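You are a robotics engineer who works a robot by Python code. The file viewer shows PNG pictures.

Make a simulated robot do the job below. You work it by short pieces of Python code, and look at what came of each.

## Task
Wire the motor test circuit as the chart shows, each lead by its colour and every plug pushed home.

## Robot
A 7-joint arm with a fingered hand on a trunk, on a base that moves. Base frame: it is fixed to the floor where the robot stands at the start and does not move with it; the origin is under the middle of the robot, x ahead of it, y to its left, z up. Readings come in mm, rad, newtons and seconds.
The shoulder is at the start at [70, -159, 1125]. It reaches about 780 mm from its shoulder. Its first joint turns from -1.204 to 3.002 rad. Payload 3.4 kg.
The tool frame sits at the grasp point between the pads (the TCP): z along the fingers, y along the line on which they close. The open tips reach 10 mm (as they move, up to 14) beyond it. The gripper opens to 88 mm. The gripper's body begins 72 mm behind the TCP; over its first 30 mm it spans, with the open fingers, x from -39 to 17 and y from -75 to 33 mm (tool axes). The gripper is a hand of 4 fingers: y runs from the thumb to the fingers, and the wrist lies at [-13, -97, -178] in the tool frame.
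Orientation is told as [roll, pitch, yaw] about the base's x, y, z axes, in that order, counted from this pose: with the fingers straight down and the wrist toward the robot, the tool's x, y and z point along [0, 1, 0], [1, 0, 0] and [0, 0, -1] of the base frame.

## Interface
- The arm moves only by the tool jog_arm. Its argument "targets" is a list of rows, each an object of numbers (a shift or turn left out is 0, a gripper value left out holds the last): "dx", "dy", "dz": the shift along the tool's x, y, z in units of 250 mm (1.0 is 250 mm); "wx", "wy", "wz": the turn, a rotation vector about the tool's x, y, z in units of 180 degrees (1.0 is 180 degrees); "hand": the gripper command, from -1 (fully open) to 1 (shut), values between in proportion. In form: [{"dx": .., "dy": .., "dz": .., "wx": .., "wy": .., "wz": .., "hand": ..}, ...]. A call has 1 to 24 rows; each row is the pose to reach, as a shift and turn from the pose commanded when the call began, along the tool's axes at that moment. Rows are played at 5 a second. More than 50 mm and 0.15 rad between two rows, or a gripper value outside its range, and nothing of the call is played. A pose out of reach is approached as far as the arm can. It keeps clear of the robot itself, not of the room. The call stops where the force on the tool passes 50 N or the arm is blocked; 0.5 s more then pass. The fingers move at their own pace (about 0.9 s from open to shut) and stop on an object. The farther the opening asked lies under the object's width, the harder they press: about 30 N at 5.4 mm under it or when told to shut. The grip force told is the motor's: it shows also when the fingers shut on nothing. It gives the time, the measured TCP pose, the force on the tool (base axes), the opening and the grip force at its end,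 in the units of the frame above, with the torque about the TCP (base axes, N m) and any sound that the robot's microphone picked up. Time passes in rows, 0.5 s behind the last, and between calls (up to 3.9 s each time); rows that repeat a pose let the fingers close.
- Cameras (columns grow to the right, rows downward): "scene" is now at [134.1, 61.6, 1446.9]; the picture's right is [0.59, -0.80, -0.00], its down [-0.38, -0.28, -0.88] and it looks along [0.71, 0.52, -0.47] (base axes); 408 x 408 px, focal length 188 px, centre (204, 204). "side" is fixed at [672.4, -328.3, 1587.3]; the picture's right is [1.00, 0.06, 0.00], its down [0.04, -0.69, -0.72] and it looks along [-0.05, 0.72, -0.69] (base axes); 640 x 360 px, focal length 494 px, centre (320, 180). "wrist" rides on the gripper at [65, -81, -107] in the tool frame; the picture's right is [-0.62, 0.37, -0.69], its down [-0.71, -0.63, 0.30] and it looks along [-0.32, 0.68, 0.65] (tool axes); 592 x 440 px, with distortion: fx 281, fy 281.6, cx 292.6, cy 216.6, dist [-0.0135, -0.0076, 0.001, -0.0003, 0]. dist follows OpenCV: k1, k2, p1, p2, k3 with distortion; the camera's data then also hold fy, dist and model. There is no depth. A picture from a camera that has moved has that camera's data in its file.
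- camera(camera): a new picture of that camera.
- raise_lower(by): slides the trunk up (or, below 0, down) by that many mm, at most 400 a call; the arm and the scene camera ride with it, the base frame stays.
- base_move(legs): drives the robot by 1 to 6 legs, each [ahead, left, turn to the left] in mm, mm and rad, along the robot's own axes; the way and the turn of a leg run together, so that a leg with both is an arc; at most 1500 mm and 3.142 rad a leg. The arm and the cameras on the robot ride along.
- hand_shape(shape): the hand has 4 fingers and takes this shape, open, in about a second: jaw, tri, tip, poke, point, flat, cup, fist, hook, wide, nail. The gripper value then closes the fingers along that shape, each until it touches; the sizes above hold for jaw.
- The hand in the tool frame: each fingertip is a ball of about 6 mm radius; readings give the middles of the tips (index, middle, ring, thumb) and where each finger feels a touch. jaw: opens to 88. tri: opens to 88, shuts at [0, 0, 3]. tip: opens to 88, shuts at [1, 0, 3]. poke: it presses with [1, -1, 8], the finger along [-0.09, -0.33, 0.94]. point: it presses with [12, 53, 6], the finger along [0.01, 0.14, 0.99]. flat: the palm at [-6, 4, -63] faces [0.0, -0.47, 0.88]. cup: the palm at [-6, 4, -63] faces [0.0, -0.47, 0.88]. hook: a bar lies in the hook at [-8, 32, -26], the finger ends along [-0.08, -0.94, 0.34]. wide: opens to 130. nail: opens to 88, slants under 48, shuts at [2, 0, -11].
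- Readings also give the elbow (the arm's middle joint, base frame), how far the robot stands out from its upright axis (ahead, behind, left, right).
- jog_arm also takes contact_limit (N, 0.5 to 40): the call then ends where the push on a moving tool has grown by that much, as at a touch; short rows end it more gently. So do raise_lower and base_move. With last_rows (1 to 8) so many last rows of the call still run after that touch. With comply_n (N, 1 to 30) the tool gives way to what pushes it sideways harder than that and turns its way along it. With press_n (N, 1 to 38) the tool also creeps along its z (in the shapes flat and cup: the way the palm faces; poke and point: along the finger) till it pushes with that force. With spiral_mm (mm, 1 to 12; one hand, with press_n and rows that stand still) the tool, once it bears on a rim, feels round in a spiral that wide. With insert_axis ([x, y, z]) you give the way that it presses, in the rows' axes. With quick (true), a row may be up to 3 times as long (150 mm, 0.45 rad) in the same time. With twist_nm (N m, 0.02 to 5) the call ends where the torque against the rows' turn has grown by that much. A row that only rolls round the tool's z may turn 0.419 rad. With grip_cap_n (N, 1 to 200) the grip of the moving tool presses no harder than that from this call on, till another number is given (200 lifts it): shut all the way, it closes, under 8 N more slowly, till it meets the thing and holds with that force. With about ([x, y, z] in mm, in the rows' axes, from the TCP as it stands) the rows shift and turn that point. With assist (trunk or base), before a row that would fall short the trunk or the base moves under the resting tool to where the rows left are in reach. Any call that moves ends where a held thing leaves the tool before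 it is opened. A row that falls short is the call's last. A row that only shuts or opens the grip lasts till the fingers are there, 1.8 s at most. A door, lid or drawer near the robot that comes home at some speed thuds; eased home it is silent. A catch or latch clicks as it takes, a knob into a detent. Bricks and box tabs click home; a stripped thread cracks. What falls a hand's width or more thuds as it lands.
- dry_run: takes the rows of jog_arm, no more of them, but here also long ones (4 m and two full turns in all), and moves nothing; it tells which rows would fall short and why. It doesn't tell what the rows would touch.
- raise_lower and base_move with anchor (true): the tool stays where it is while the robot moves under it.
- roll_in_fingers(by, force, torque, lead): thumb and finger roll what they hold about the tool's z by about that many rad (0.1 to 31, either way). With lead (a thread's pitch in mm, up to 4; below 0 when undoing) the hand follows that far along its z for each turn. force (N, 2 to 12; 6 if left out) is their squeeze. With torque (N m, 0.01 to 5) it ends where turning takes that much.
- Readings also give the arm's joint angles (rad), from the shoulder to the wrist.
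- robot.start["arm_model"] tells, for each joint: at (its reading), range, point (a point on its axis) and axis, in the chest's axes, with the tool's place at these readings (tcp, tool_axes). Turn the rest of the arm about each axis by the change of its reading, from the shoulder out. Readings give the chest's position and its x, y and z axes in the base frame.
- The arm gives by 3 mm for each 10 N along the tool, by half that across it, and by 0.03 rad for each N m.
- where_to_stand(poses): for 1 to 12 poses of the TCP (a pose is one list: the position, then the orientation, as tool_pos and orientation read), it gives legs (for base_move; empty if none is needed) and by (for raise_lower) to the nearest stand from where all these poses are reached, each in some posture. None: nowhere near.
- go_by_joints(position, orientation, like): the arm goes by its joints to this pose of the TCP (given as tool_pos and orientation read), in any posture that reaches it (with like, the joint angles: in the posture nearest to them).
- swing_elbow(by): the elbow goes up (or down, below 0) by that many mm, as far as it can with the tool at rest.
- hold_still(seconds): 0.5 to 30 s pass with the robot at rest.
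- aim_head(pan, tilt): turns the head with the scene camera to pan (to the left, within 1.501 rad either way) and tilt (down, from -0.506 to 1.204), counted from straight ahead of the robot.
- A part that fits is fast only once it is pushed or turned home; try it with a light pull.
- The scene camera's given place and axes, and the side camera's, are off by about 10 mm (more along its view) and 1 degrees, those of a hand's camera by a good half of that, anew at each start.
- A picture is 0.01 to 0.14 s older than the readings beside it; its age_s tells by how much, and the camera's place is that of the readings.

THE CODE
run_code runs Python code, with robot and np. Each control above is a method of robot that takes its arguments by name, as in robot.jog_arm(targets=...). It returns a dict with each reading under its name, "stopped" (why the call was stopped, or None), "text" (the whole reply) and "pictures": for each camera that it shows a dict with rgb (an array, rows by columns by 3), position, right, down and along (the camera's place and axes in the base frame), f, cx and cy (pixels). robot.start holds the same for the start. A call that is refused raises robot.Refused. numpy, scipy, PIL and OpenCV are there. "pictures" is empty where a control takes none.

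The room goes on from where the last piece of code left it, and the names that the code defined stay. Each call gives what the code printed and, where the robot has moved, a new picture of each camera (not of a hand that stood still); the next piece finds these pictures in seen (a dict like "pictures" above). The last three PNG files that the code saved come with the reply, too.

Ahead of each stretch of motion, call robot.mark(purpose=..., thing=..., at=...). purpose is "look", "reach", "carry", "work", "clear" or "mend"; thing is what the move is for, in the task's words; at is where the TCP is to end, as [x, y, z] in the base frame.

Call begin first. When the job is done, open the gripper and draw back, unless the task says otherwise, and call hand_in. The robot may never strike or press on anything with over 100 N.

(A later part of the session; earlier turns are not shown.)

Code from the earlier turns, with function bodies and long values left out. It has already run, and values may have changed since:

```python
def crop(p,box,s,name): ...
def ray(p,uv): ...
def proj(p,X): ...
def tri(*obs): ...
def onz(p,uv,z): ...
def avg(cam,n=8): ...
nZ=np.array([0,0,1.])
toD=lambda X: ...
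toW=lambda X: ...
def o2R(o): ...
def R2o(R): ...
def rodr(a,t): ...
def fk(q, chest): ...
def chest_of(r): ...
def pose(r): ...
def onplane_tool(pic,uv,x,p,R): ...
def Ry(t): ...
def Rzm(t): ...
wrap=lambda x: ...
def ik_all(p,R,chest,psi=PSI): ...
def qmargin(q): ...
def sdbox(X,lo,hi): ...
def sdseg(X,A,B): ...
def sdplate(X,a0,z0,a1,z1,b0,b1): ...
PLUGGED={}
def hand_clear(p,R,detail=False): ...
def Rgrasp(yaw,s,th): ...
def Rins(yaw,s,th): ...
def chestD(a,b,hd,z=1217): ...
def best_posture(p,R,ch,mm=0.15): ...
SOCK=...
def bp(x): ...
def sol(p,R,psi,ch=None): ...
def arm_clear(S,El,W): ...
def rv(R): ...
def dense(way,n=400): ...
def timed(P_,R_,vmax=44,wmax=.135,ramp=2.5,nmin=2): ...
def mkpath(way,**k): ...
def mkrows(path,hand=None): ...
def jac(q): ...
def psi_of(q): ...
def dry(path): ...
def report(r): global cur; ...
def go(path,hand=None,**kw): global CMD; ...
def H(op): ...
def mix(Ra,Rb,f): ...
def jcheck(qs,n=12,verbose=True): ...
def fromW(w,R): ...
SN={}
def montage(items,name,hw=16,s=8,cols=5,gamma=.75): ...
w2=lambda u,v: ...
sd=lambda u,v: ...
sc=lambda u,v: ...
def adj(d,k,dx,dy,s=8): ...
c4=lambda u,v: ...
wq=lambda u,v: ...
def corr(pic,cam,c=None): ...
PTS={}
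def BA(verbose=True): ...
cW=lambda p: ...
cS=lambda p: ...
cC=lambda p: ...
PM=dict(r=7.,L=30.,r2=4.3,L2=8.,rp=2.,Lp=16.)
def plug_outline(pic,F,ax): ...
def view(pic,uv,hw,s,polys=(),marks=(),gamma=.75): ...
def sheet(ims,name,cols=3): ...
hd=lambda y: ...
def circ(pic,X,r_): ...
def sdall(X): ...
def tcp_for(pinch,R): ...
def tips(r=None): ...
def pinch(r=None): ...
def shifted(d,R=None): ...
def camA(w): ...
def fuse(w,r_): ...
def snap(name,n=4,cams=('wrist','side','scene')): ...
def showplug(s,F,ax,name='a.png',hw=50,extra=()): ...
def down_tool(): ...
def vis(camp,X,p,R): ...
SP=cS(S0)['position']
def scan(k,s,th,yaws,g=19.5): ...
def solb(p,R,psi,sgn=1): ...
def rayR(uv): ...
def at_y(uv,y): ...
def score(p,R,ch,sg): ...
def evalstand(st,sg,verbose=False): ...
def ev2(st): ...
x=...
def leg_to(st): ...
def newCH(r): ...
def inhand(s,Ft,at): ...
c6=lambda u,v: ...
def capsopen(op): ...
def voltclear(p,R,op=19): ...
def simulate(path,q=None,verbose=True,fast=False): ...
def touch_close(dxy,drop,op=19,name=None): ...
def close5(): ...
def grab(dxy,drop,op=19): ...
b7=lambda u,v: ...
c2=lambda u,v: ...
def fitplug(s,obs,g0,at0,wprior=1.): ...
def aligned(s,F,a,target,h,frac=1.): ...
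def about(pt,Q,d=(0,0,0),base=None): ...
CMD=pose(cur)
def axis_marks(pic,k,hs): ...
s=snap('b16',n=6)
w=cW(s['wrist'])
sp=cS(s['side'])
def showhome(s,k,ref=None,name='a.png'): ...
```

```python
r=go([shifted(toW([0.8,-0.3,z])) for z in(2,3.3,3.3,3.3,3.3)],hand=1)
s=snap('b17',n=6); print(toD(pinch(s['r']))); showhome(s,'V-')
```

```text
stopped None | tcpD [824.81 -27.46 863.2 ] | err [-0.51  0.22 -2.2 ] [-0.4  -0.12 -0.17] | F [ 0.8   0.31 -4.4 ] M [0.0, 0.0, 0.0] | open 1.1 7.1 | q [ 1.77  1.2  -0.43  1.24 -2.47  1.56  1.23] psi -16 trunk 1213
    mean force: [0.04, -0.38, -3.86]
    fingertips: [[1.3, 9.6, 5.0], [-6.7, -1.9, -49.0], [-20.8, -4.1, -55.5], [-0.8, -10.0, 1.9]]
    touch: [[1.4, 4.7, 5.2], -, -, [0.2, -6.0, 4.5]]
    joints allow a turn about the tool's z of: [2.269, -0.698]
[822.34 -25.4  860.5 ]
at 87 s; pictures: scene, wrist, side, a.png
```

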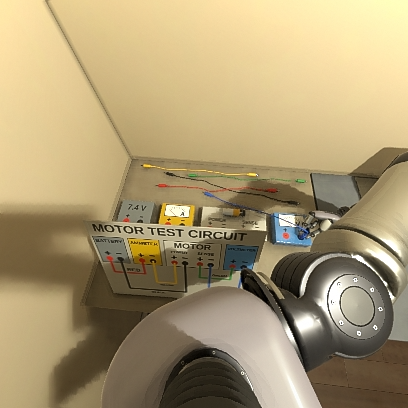

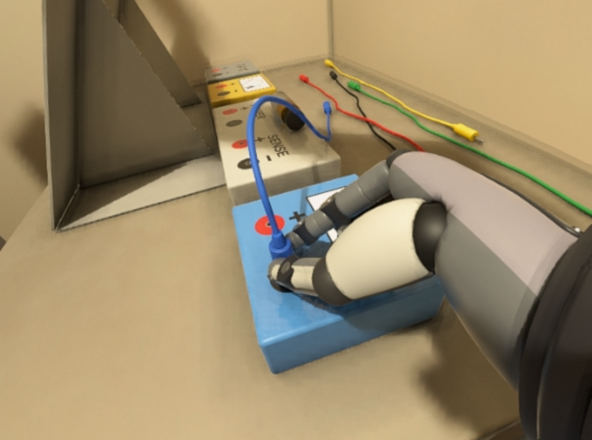

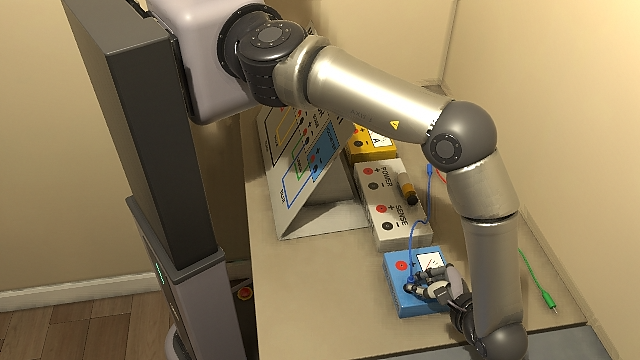

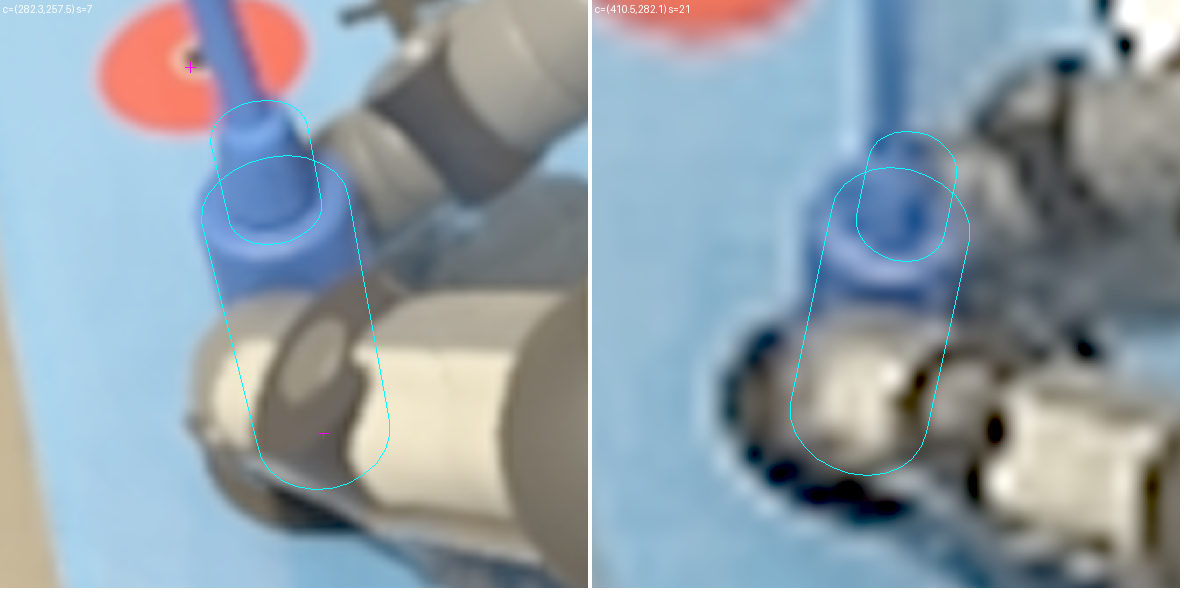

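```python
PLUGGED['V-']=SOCK['V-']
s=SN['b17']; w=cW(s['wrist']); sp=cS(s['side']); hc_=cC(s['scene'])
sheet([view(sp,(430,172),16,15),view(w,(328,112),20,12),view(hc_,(208,194),12,20)],'a.png',3)
print(toD(onz(sp,(429.7,168.5),806.3)),toD(onz(hc_,(207.5,194),806.3)),toD(onz(w,(326.7,106.5),806.3)))
```

```text
[986.01 301.14 806.3 ] [983.44 301.62 806.3 ] [989.43 307.92 806.3 ]
at 87 s; pictures: a.png
```

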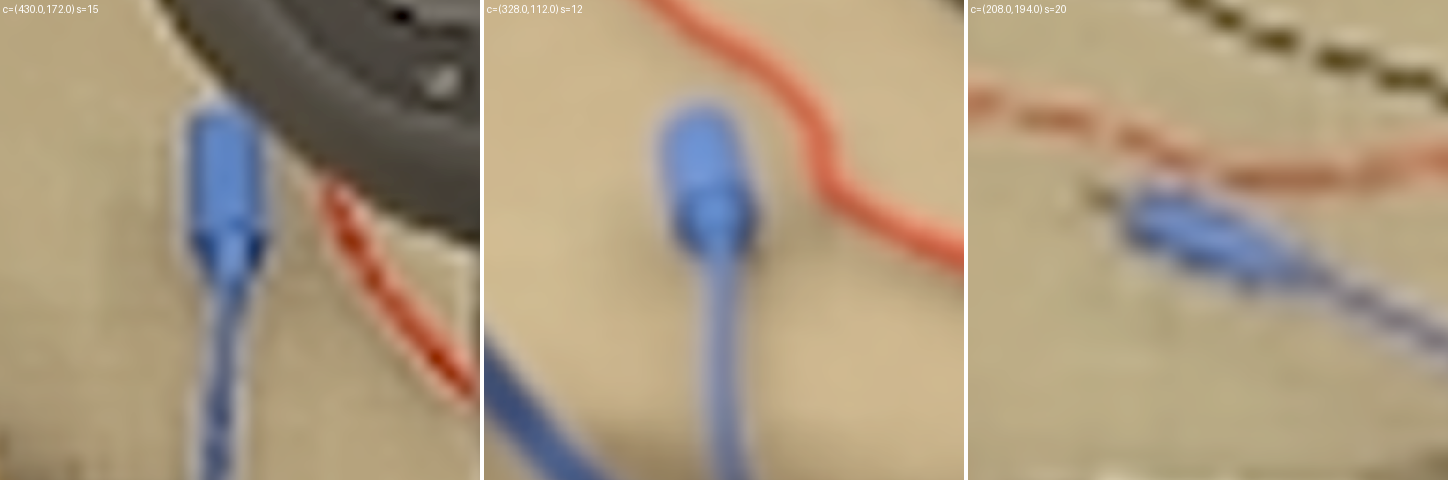

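```python
Xf=onz(sp,(414+225/15,156+125/15),806.3); Xr=onz(sp,(414+228/15,156+232/15),806.3); print(toD(Xf),toD(Xr),np.degrees(np.arctan2(*toD(Xf-Xr)[[1,0]])))
axb=hd(73); Fb=Xr+axb*27.7; G=Fb-axb*19; G[2]=807
R2=Rgrasp(73,1,40); print(hand_clear(tcp_for(G,R2),R2,True))
R_=CMD[1]; c0=CMD[0]
def release_rows(): return [shifted([0,0,-2.]),shifted([0,0,-2.5])]
way=[(c0+hd(-40)*30+[0,0,16],R_),(toW([925,-30,955]),mix(R_,R2,.3)),(toW([985,180,915]),mix(R_,R2,.85)),(tcp_for(G+[0,0,20],R2),R2)]
sv=CMD; CMD=shifted([0,0,-2.5]); path=mkpath(way,vmax=42); CMD=sv
path=release_rows()+path; o=simulate(path); dry(path)
```

```text
[989.53 315.32 806.3 ] [981.26 291.65 806.3 ] 70.74979340493292
{'desk': (7, 1), 'boxes': (10, 11), 'motor': (-5, 16)}
0 [825. -28. 863.] [ 1.75  1.21 -0.4   1.22 -2.48  1.57  1.24] psi-16 h10 a73 e0 (-108, 128)
3 [846. -47. 880.] [ 1.74  1.22 -0.39  1.1  -2.48  1.66  1.31] psi-15 h27 a48 e0 (-128, 128)
6 [921. -32. 954.] [ 2.21  1.   -0.89  1.35 -2.15  1.6   1.46] psi-19 h60 a57 e0 (-128, 128)
9 [963.  50. 944.] [ 2.38  0.8  -0.87  1.83 -1.74  1.19  1.36] psi-12 h112 a129 e0 (-108, 128)
12 [985. 171. 918.] [ 2.37  0.75 -0.49  2.18 -1.    0.87  0.87] psi7 h82 a107 e0 (-96, 128)
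15 [984. 274. 853.] [ 1.89  0.59  0.07  2.14 -0.32  1.07  0.55] psi20 h35 a58 e0 (-64, 128)
17 [983. 298. 829.] [ 1.77  0.51  0.17  2.06 -0.2   1.12  0.54] psi23 h12 a50 e0 (-52, 128)
rows 18 min hand 10 min arm 44 qm 0.29 maxerr 0.4
dry: every row is in reach
at 87 s; pictures: scene, wrist, side
```

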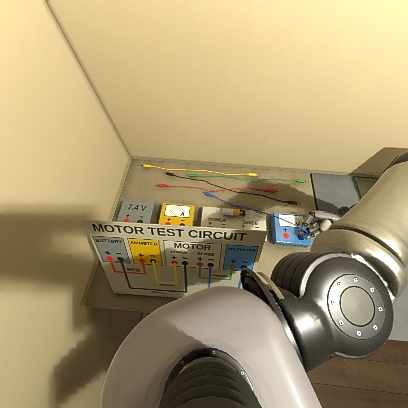

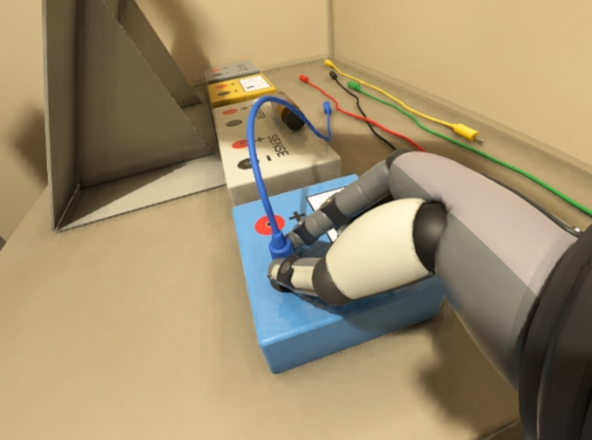

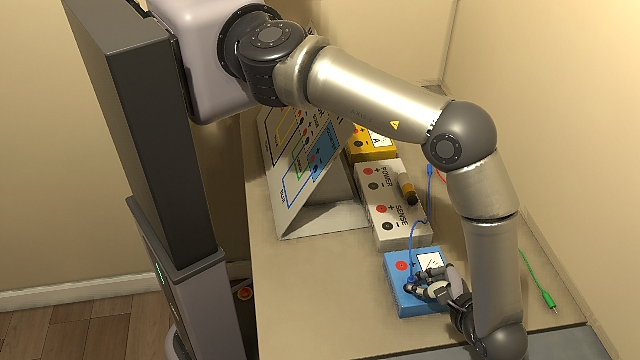

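```python
for t in(40,36,33):
    print(t,[(y,hand_clear(tcp_for(G,Rgrasp(y,1,t)),Rgrasp(y,1,t),True)['motor']) for y in(71,76,81)])
for t in(36,33):
  for yaw in(15,30,75,90,105):
    R=Rins(yaw,1,t);p=tcp_for(toW([*SOCK['S-'],841.3+17]),R); print(t,yaw,[None if (x:=solb(p,R,ps,1)) is None else x.round(2).tolist() for ps in(-20,)],hand_clear(p,R,True),'vis',round(vis(SP,PTS['S-']+[0,0,8],p+[0,0,22],R)))
```

```text
40 [(71, (-6, 16)), (76, (-3, 16)), (81, (2, 17))]
36 [(71, (-1, 16)), (76, (2, 16)), (81, (6, 16))]
33 [(71, (3, 16)), (76, (6, 16)), (81, (10, 16))]
36 15 [[2.05, 1.12, -0.65, 2.26, -1.63, 1.22, -1.71]] {'boxes': (18, 8)} vis -3
36 30 [[2.05, 1.03, -0.66, 2.15, -1.84, 1.19, -1.59]] {'boxes': (18, 8)} vis -25
36 75 [[1.91, 0.74, -0.52, 1.84, -2.39, 1.26, -1.39]] {'boxes': (14, 18), 'plugV-': (35, 18)} vis -11
36 90 [[1.87, 0.64, -0.47, 1.75, -2.54, 1.29, -1.38]] {'boxes': (16, 18)} vis -3
36 105 [[1.84, 0.53, -0.43, 1.69, -2.68, 1.31, -1.39]] {'boxes': (18, 8)} vis -7
33 15 [[2.03, 1.17, -0.63, 2.23, -1.65, 1.24, -1.75]] {'boxes': (17, 8)} vis -3
33 30 [[2.02, 1.06, -0.63, 2.13, -1.86, 1.22, -1.63]] {'boxes': (17, 8)} vis -21
33 75 [[1.89, 0.76, -0.5, 1.81, -2.4, 1.3, -1.42]] {'boxes': (7, 18), 'plugV-': (34, 17)} vis -8
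33 90 [[1.84, 0.66, -0.46, 1.72, -2.54, 1.33, -1.41]] {'boxes': (9, 18)} vis -2
33 105 [[1.81, 0.55, -0.42, 1.65, -2.68, 1.35, -1.42]] {'boxes': (17, 8)} vis -7
at 87 s; pictures: none, as the robot has not moved
```

```python
axb=hd(71); Fb=Xr+axb*27.7; G=Fb-axb*19; G[2]=807
R2=Rgrasp(76,1,35)
robot.mark(purpose='clear',thing='blue plug in voltmeter minus',at=[round(x) for x in c0+hd(-40)*30+[0,0,16]])
r=go(release_rows()+[release_rows()[-1]],hand=H(26))
robot.mark(purpose='reach',thing='blue lead, left plug',at=[round(x) for x in G])
way=[(c0+hd(-40)*30+[0,0,16],R_),(toW([925,-30,955]),mix(R_,R2,.3)),(toW([985,180,925]),mix(R_,R2,.85)),(tcp_for(G+[0,0,18],R2),R2)]
path=mkpath(way,vmax=42); o=simulate(path,verbose=False); print(min(x[2] for x in o),min(x[3] for x in o),o[-1])
n=len(path); r=go(path,hand=[H(26)]*6+[H(19)]*(n-6))
s=snap('c1'); print(toD(tips(s['r']))[[0,3]],toD(pinch(s['r'])),toD(G)); showplug(s,Fb,axb)
sp=cS(s['side']); sheet([view(sp,proj(sp,PTS['V-']+[0,0,15]),16,18,polys=plug_outline(sp,PTS['V-'],-nZ)[:2])],'b.png')
```

```text
stopped None | tcpD [825.   -27.52 860.4 ] | err [-0.32  0.17 -2.5 ] [-0.32 -0.11  0.06] | F [ 0.1  -0.03  0.1 ] M [-0.03, 0.01, 0.0] | open 24.8 0.1 | q [ 1.75  1.2  -0.41  1.23 -2.47  1.56  1.23] psi -16 trunk 1213
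    fingertips: [[-0.1, 20.1, 3.6], [-7.9, -3.7, -43.9], [-21.0, -4.3, -49.5], [-0.2, -20.8, 3.0]]
    joints allow a turn about the tool's z of: [2.269, -0.698]
13.135156515633184 44.56031381645583 (array([ 1.82,  0.37,  0.09,  2.06, -0.14,  1.06,  0.58]), np.float64(14.730285785018179), np.float64(18.897084125826552), np.float64(55.938514777898774), np.float64(0.22912819104733803), (-52, 128))
stopped None | tcpD [983.18 300.12 821.7 ] | err [-0.47  2.04 -5.42] [-0.05  0.01  0.14] | F [ 1.06 -0.28  1.  ] M [0.01, 0.01, 0.01] | open 19.0 0.0 | q [ 1.81  0.37  0.1   2.05 -0.14  1.06  0.57] psi 15 trunk 1213
    fingertips: [[-0.4, 14.8, 2.6], [-7.6, -3.3, -39.7], [-20.4, -5.7, -47.0], [0.5, -16.4, 2.7]]
    joints allow a turn about the tool's z of: [1.222, -4.363]
[[997.66 297.28 819.14]
 [967.56 305.54 819.54]] [982.61 301.41 819.34] [984.1  299.87 807.  ]
at 92 s; pictures: scene, wrist, side, a.png, b.png
```

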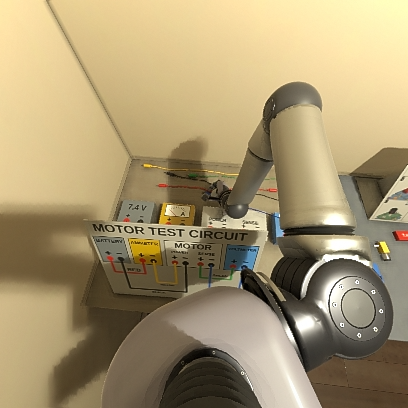

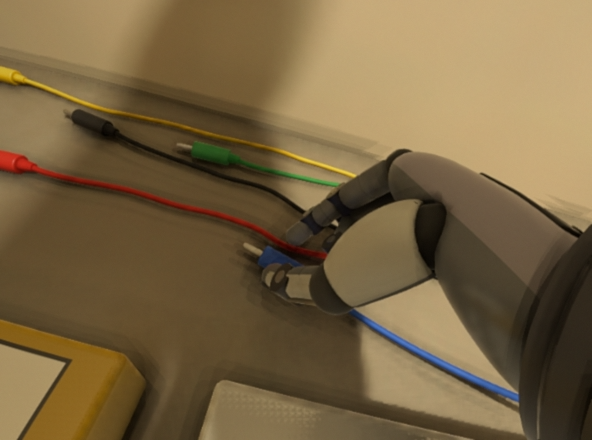

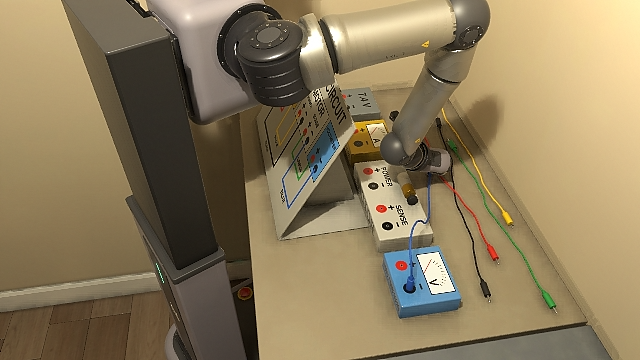

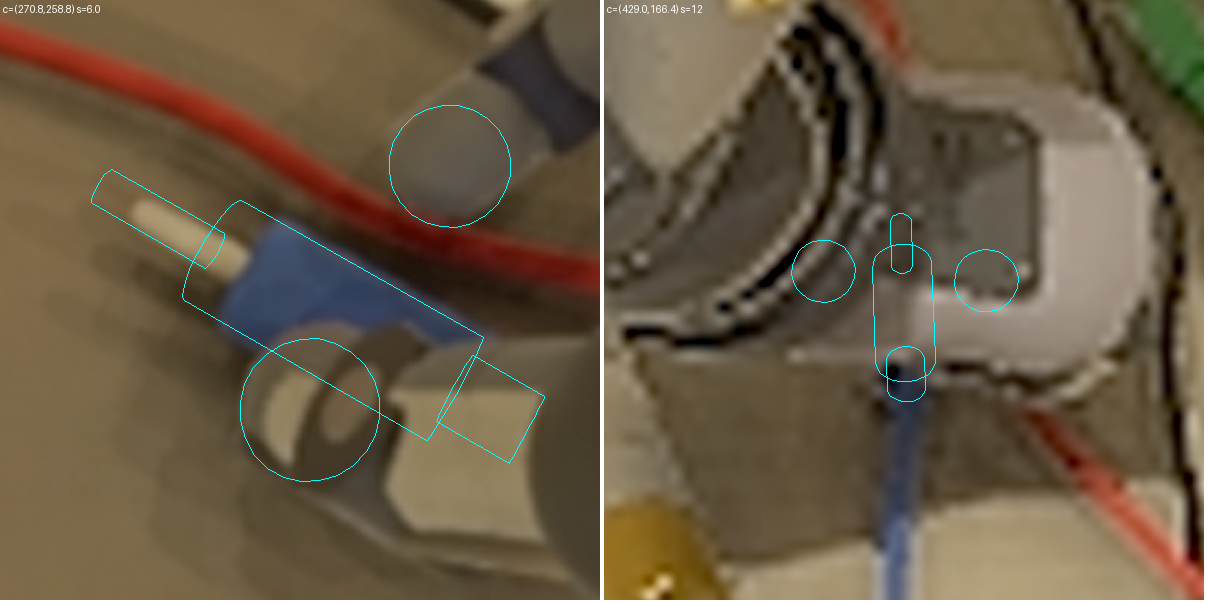

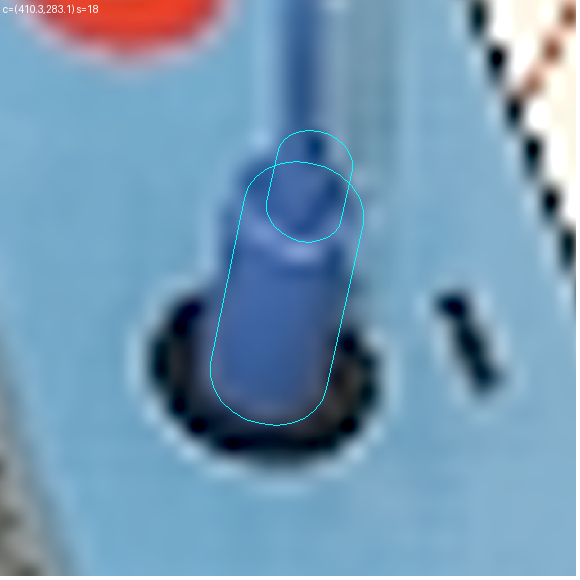

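```python
CMD=pose(s['r'])
w=cW(s['wrist'])
def vpx(c,hw,sc_): return lambda u,v:(c[0]-hw+u/sc_,c[1]-hw+v/sc_)
f=vpx((270.8,258.8),50,6)
Xt=onz(w,f(135,208),806.3); Xf=onz(w,f(252,268),806.3); print(toD(Xt),toD(Xf),np.linalg.norm(Xt-Xf),np.degrees(np.arctan2(*toD(Xt-Xf)[[1,0]])))
red=[toD(onz(w,f(*u),802.3)) for u in[(250,140),(350,205),(450,245),(590,280)]]; print(np.array(red))
axb=hd(72); Fb=Xf; G=Fb-axb*19; print(toD(G),toD(G-pinch(s['r'])))
showplug(s,Fb,axb)
```

```text
[993.08 326.76 806.3 ] [989.38 313.79 806.3 ] 13.486581143264324 74.0519019821029
[[1008.31  317.68  802.3 ]
 [1002.97  305.46  802.3 ]
 [1000.97  294.08  802.3 ]
 [1000.88  278.52  802.3 ]]
[983.51 295.72 806.3 ] [  0.9   -5.69 -13.04]
at 92 s; pictures: a.png
```

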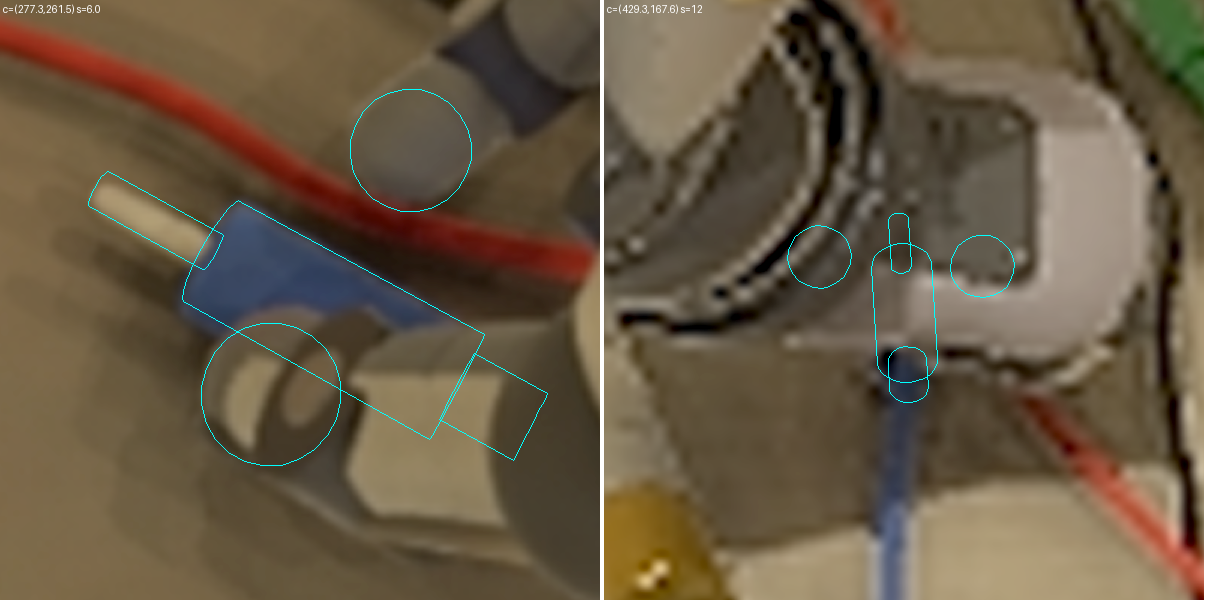

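```python
d=toW([0.2,-5.2,0])
path=[shifted(d*.6+[0,0,-1]),shifted(d+[0,0,-3]),shifted(d+[0,0,-7]),shifted(d+[0,0,-10.5])]; path+=[path[-1]]*3
r=go(path,hand=H(15.5),press_n=3,insert_axis=down_tool())
s=snap('c2'); print(toD(tips(s['r']))[[0,3]],toD(pinch(s['r'])),toD(G)); showplug(s,Fb,axb)
```

```text
stopped None | tcpD [983.71 295.02 809.8 ] | err [0. 0. 0.] [0. 0. 0.] | F [-1.09  0.18  3.6 ] M [0.02, 0.0, -0.03] | open 14.2 5.3 | q [ 1.76  0.38  0.1   2.01 -0.16  1.07  0.59] psi 14 trunk 1213
    mean force: [-0.03, -0.16, 3.8]
    fingertips: [[0.4, 10.3, 1.7], [-6.8, -2.8, -44.8], [-21.0, -6.5, -50.3], [2.3, -10.6, 1.6]]
    touch: [[-0.1, 6.5, 4.2], -, -, [0.5, -7.5, 3.2]]
    joints allow a turn about the tool's z of: [1.222, -4.887]
[[993.41 293.67 808.14]
 [973.48 300.16 809.28]] [983.45 296.91 808.71] [983.51 295.72 806.3 ]
at 94 s; pictures: scene, wrist, side, a.png
```

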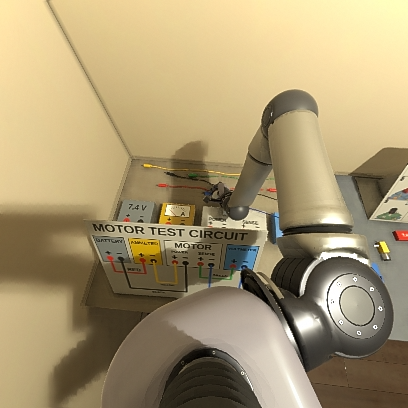

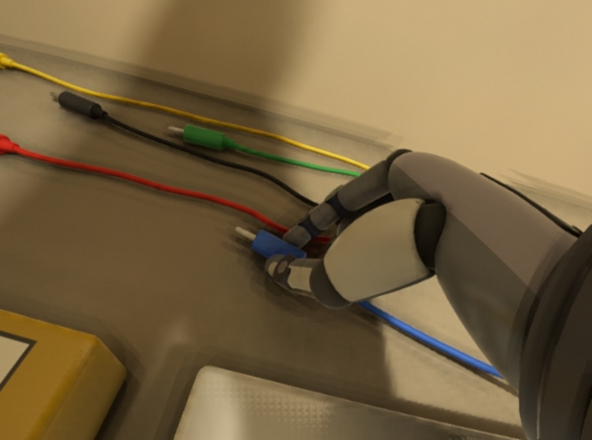

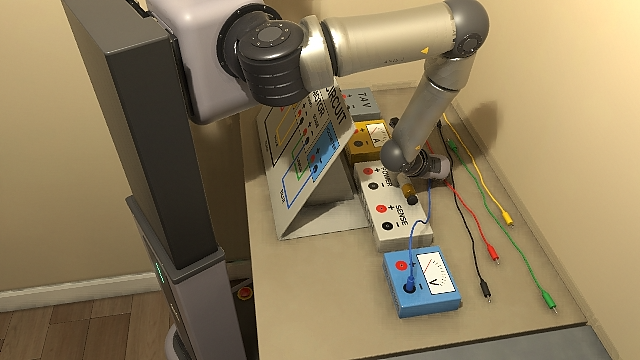

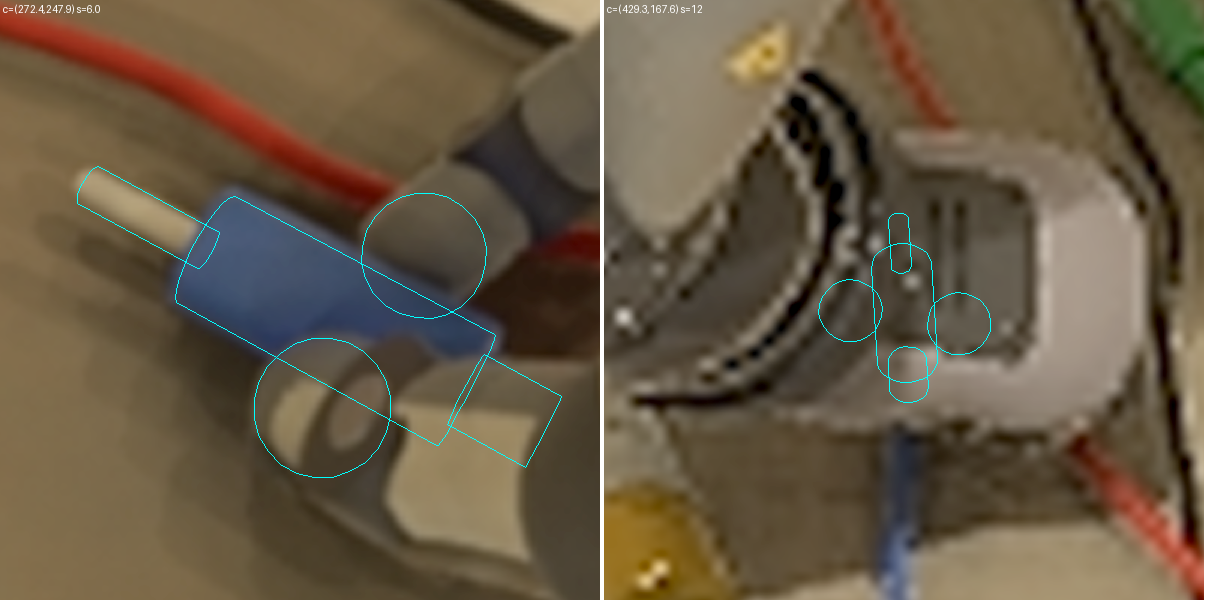

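```python
r=go([shifted([0,0,1.5]),shifted([0,0,1.5]),shifted([0,0,0]),shifted([0,0,-1]),shifted([0,0,-1]),shifted([0,0,-1])],hand=H(23),press_n=3,insert_axis=down_tool())
s=snap('c3'); print(toD(tips(s['r']))[[0,3]],toD(pinch(s['r'])),toD(G)); showplug(s,Fb,axb)
```

```text
stopped None | tcpD [983.83 295.09 809.6 ] | err [0. 0. 0.] [0. 0. 0.] | F [ 0.12 -1.89  4.5 ] M [0.04, -0.01, 0.0] | open 22.9 0.0 | q [ 1.76  0.38  0.1   2.01 -0.16  1.07  0.59] psi 14 trunk 1213
    mean force: [0.06, -0.73, 3.13]
    fingertips: [[0.6, 14.2, 2.4], [-6.8, -2.8, -44.8], [-20.4, -6.4, -49.7], [1.6, -14.7, 1.8]]
    touch: [[-3.4, 14.9, 7.7], -, -, [-3.3, -16.0, 9.2]]
    joints allow a turn about the tool's z of: [1.222, -4.887]
[[997.4  293.33 807.5 ]
 [969.46 300.75 808.51]] [983.43 297.04 808.  ] [983.51 295.72 806.3 ]
at 96 s; pictures: scene, wrist, side, a.png
```

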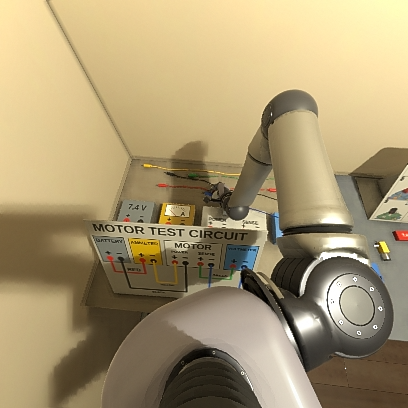

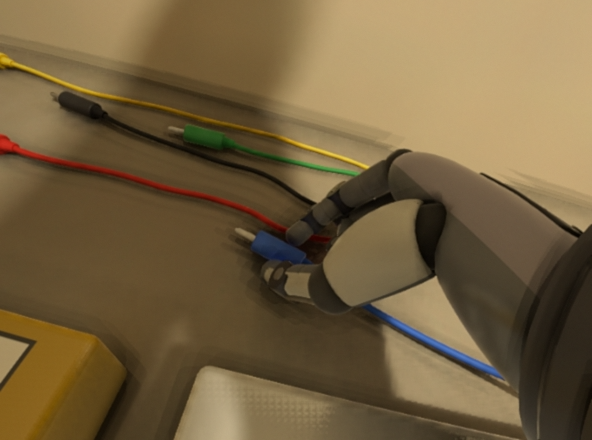

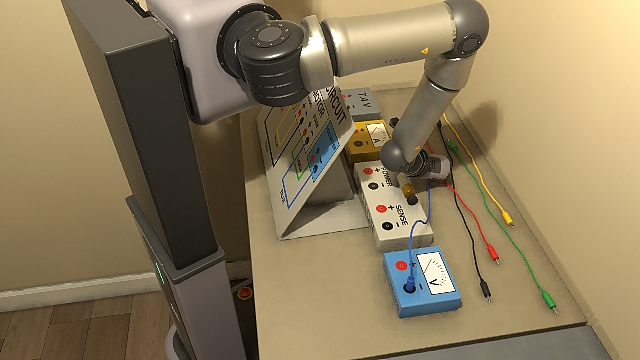

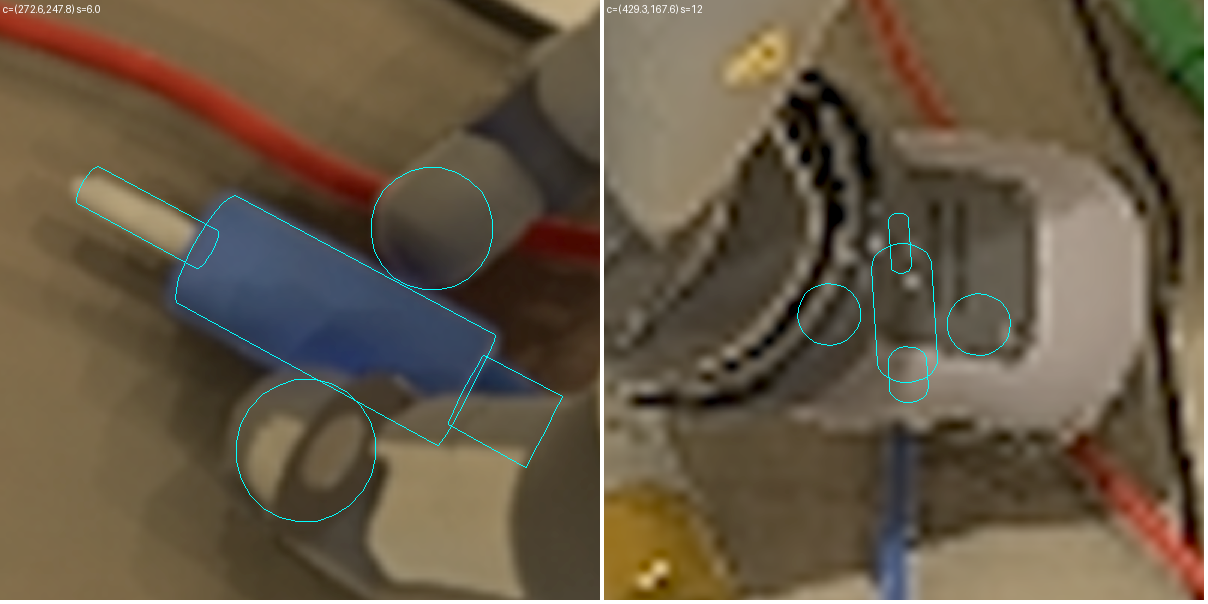

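```python
PM.update(r=6.0,L=28.,Lp=13.5)
r=close5()
s=snap('c4'); showplug(s,Fb,axb)
Rg=CMD[1]; Rv=Rins(85,1,35); Pv=tcp_for(toW([*SOCK['S-'],841.3+18+13.5+9]),Rv)
path=mkpath([(CMD[0]+[0,0,22],Rg),(toW([965,255,895]),mix(Rg,Rv,.25)),(toW([890,170,930]),mix(Rg,Rv,.75)),(Pv+[0,0,0],Rv)],vmax=32,wmax=.125)
o=simulate(path); dry(path)
```

```text
stopped None | tcpD [984.14 294.7  810.5 ] | err [0. 0. 0.] [0. 0. 0.] | F [-1.16  0.3   3.2 ] M [0.01, 0.03, 0.0] | open 7.0 5.2 | q [ 1.77  0.38  0.1   2.01 -0.16  1.07  0.59] psi 14 trunk 1213
    mean force: [0.61, -0.51, 4.82]
    fingertips: [[1.1, 8.5, 4.8], [-6.8, -2.8, -44.8], [-20.4, -6.4, -49.7], [1.1, -10.7, 1.6]]
    touch: [[0.0, 6.0, 4.6], -, -, [-0.8, -8.5, 4.3]]
    joints allow a turn about the tool's z of: [1.222, -4.887]
[[993.28 296.2  807.23]
 [974.2  299.05 809.8 ]]
0 [984. 295. 817.] [ 1.78  0.38  0.09  2.03 -0.16  1.07  0.59] psi14 h10 a45 e0 (-52, 128)
5 [972. 268. 885.] [2.19 0.43 0.02 2.25 0.21 0.66 0.65] psi18 h60 a69 e0 (-76, 128)
10 [955. 240. 905.] [ 2.36  0.23 -0.16  2.19  0.68  0.02  0.78] psi3 h52 a114 e0 (-92, 128)
15 [926. 206. 923.] [ 2.31  0.06 -0.42  2.09  0.76 -0.65  1.12] psi-16 h51 a132 e0 (-96, 128)
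20 [886. 167. 930.] [ 2.2   0.19 -0.59  2.    0.72 -1.09  1.41] psi-22 h59 a128 e0 (-100, 128)
25 [834. 127. 893.] [ 1.93  0.48 -0.62  1.87  0.76 -1.36  1.61] psi-29 h48 a111 e0 (-96, 128)
27 [825. 120. 884.] [ 1.88  0.53 -0.6   1.84  0.77 -1.4   1.64] psi-30 h36 a90 e0 (-96, 128)
rows 28 min hand 10 min arm 45 qm 0.26 maxerr 0.1
dry: every row is in reach
at 97 s; pictures: scene, wrist, side, a.png
```

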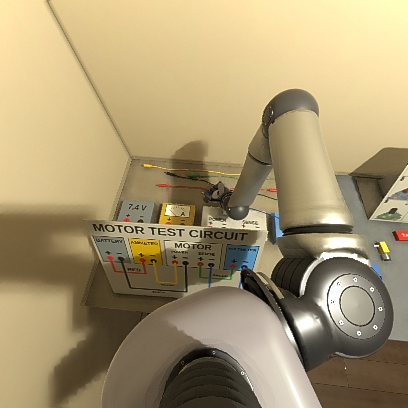

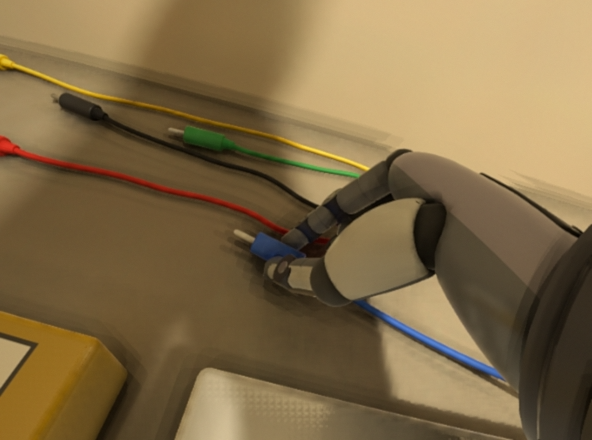

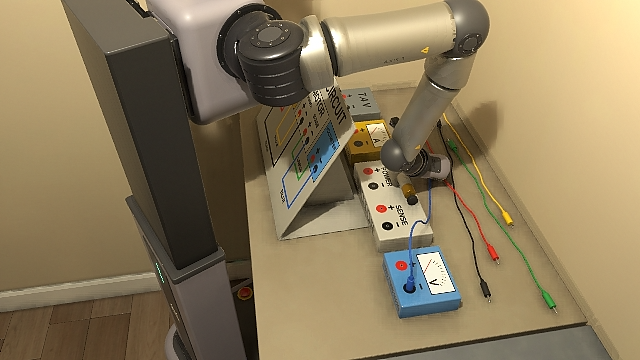

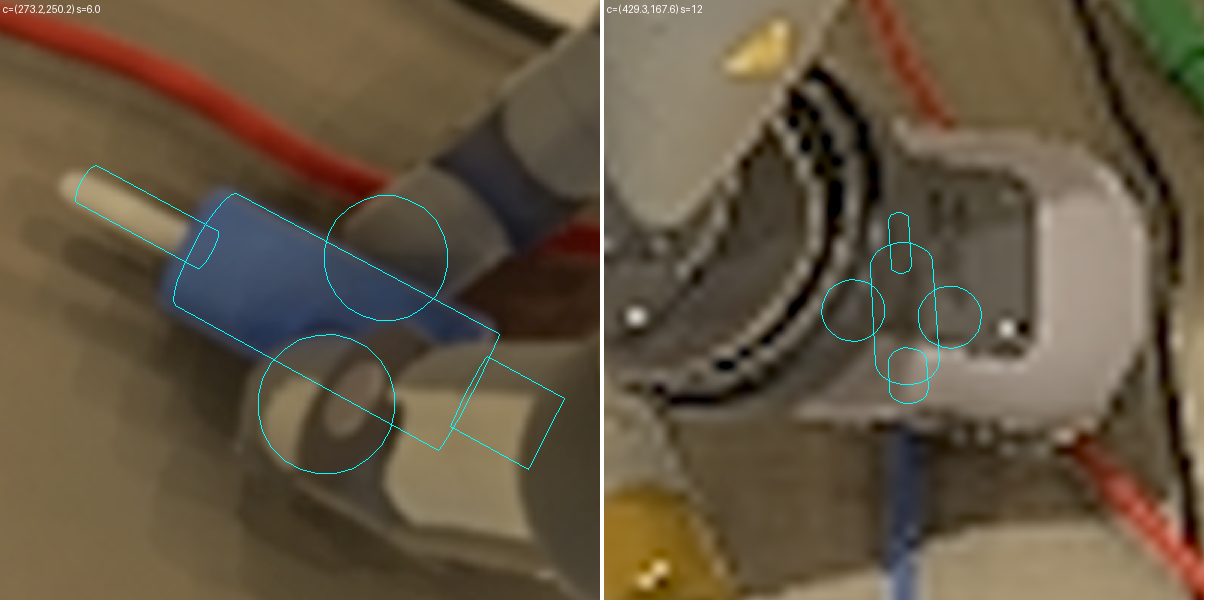

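```python
for yaw in(170,180,190,200):
    Rv=Rins(yaw,1,35); Ph=tcp_for(toW([*SOCK['S-'],841.3+16]),Rv); Pv=Ph+[0,0,24.5]
    print('==',yaw,hand_clear(Ph,Rv,True),np.degrees(np.linalg.norm(rv(Rg.T@Rv))))
    path=mkpath([(CMD[0]+[0,0,22],Rg),(toW([968,262,890]),mix(Rg,Rv,.25)),(toW([890,170,925]),mix(Rg,Rv,.75)),(Pv,Rv)],vmax=32,wmax=.125)
    o=simulate(path,verbose=yaw==180); print(o[-1][:2],len(o),min(qmargin(x[0]) for x in o),max(x[4] for x in o),min(x[3] for x in o)); dry(path)
```

```text
== 170 {'boxes': (16, 8), 'motor': (16, 11)} 117.90578103409013
(array([ 1.79, -0.17, -0.48,  1.74,  0.16, -1.19,  1.42]), np.float64(-34.39482314914169)) 20 0.06651468276943134 0.11432161463280587 45.35182807591886
dry: every row is in reach
== 180 {'boxes': (16, 8), 'motor': (15, 11)} 112.46834949549084
0 [984. 295. 817.] [ 1.78  0.38  0.09  2.03 -0.16  1.07  0.59] psi14 h10 a45 e0 (-52, 128)
4 [973. 272. 881.] [2.18 0.23 0.02 2.23 0.31 0.7  0.48] psi10 h62 a67 e0 (-76, 128)
8 [952. 238. 905.] [ 2.29 -0.34 -0.21  2.15  0.27 -0.07  1.04] psi-24 h67 a104 e0 (-92, 128)
12 [910. 190. 923.] [ 2.25 -0.34 -0.29  2.03  0.02 -0.62  1.33] psi-26 h64 a130 e0 (-96, 128)
16 [856. 142. 909.] [ 2.   -0.28 -0.38  1.89  0.02 -0.99  1.41] psi-30 h52 a122 e0 (-84, 128)
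19 [827. 122. 884.] [ 1.82 -0.22 -0.41  1.78  0.03 -1.11  1.46] psi-31 h38 a100 e0 (-76, 128)
rows 20 min hand 10 min arm 45 qm 0.06 maxerr 0.2
(array([ 1.82, -0.22, -0.41,  1.78,  0.03, -1.11,  1.46]), np.float64(-31.299750875268455)) 20 0.06055462994699662 0.20490963036728127 45.08803717723346
dry: every row is in reach
== 190 {'boxes': (16, 8), 'motor': (17, 11)} 107.45488777007995
(array([ 1.93,  0.21,  0.02,  1.84,  2.44,  1.22, -1.16]), np.float64(6.073454111748965)) 19 0.16583525140599523 0.09739744313443452 45.176129400782756
dry: every row is in reach
== 200 {'boxes': (13, 18), 'motor': (10, 18)} 102.93599573770715
(array([ 1.94,  0.08,  0.  ,  1.9 ,  2.4 ,  1.14, -1.18]), np.float64(1.9197328543771757)) 18 0.13518941357742215 0.17600689444443857 45.30337779647465
dry: every row is in reach
at 97 s; pictures: scene, wrist, side
```

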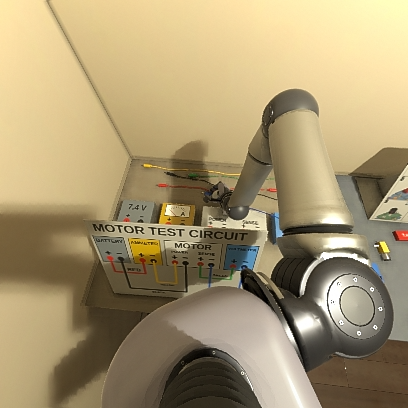

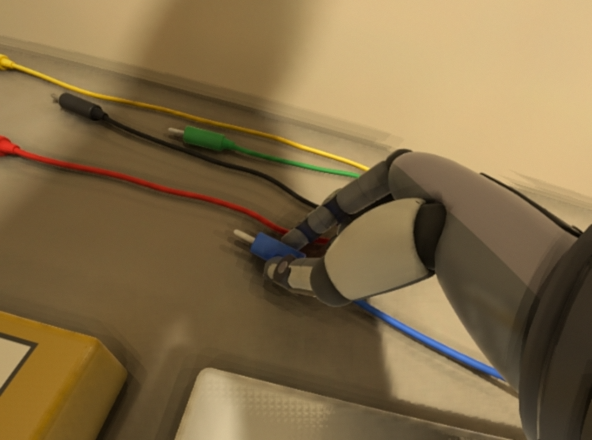

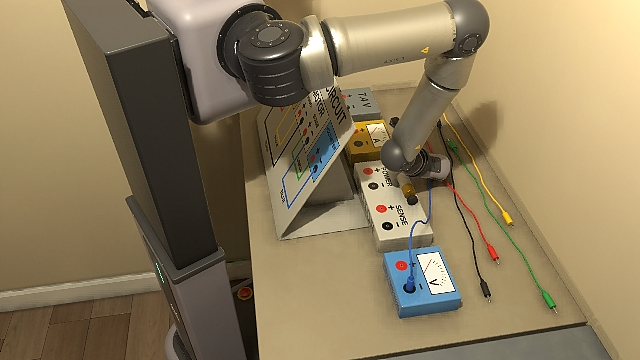

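```python
robot.mark(purpose='carry',thing='blue lead, left plug to motor sense minus',at=[round(x) for x in PTS['S-']+[0,0,20]])
Rv=Rins(191,1,35); Ph=tcp_for(toW([*SOCK['S-'],841.3+18]),Rv); Pv=Ph+[0,0,13.5+10]
path=mkpath([(CMD[0]+[0,0,24],Rg),(toW([968,262,890]),mix(Rg,Rv,.25)),(toW([890,170,925]),mix(Rg,Rv,.75)),(Pv,Rv)],vmax=32,wmax=.12)
r=go(path,hand=1)
s=snap('c5',n=8)
th=np.radians(35); at=np.array([np.cos(th),0,np.sin(th)]); Ft=np.array([0.8,-0.8,3.4])+18.5*at
showplug(s,*inhand(s,Ft,at),extra=[PTS['S-']])
```

```text
stopped None | tcpD [827.17 122.62 883.6 ] | err [ 0.05 -0.23 -1.05] [-0.44  0.15  0.11] | F [0.35 0.53 0.1 ] M [-0.01, 0.01, 0.02] | open 6.3 2.7 | q [ 1.93  0.35  0.13  1.85  2.29  1.33 -1.04] psi 17 trunk 1213
    fingertips: [[1.1, 8.5, 4.8], [-7.2, -2.3, -45.6], [-20.3, -4.9, -51.4], [1.1, -10.7, 1.6]]
    touch: [[0.8, 6.2, 4.6], -, -, [-0.1, -6.2, 3.7]]
    joints allow a turn about the tool's z of: [4.538, -1.92]
at 102 s; pictures: scene, wrist, side, a.png
```

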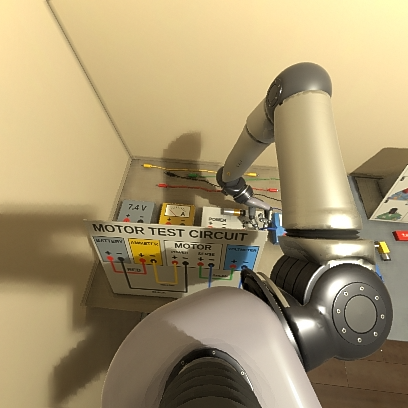

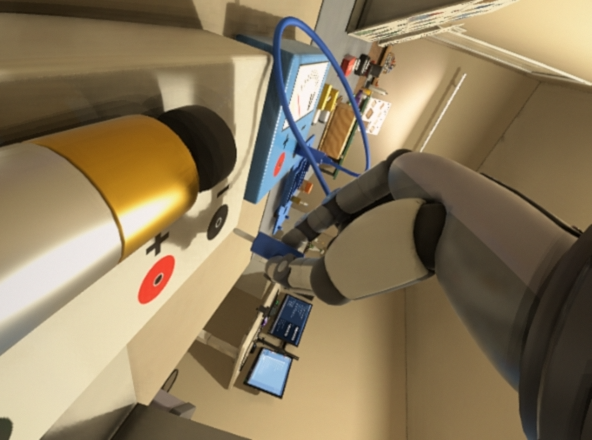

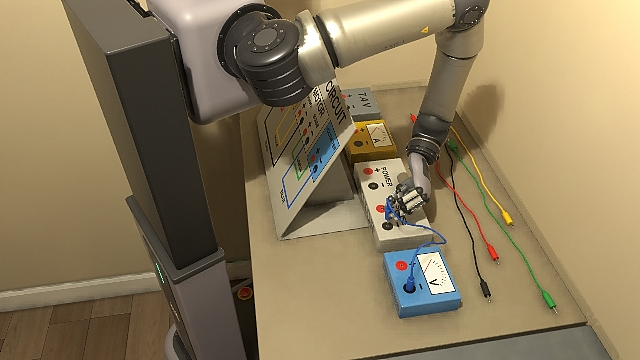

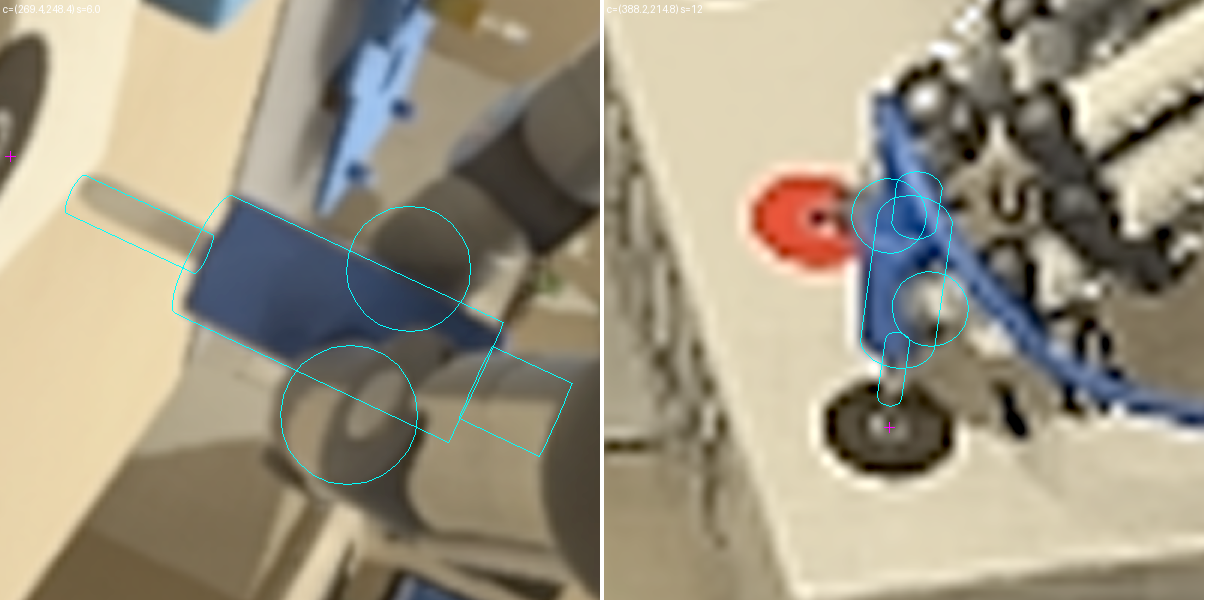

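```python
w=cW(s['wrist']); sp=cS(s['side'])
sheet([view(w,(238,230),32,11,gamma=.8),view(sp,(388,219),11,32,gamma=.7)],'a.png',2)
sheet([view(w,(157,280),28,10),view(w,(279,164),16,17)],'b.png',2)
print(proj(w,[PTS['S-'],PTS['S+'],PTS['V+']]),proj(sp,PTS['S-']))
```

```text
[[221.23 224.53]
 [162.96 281.76]
 [280.56 166.95]] [387.07 225.48]
at 102 s; pictures: a.png, b.png
```

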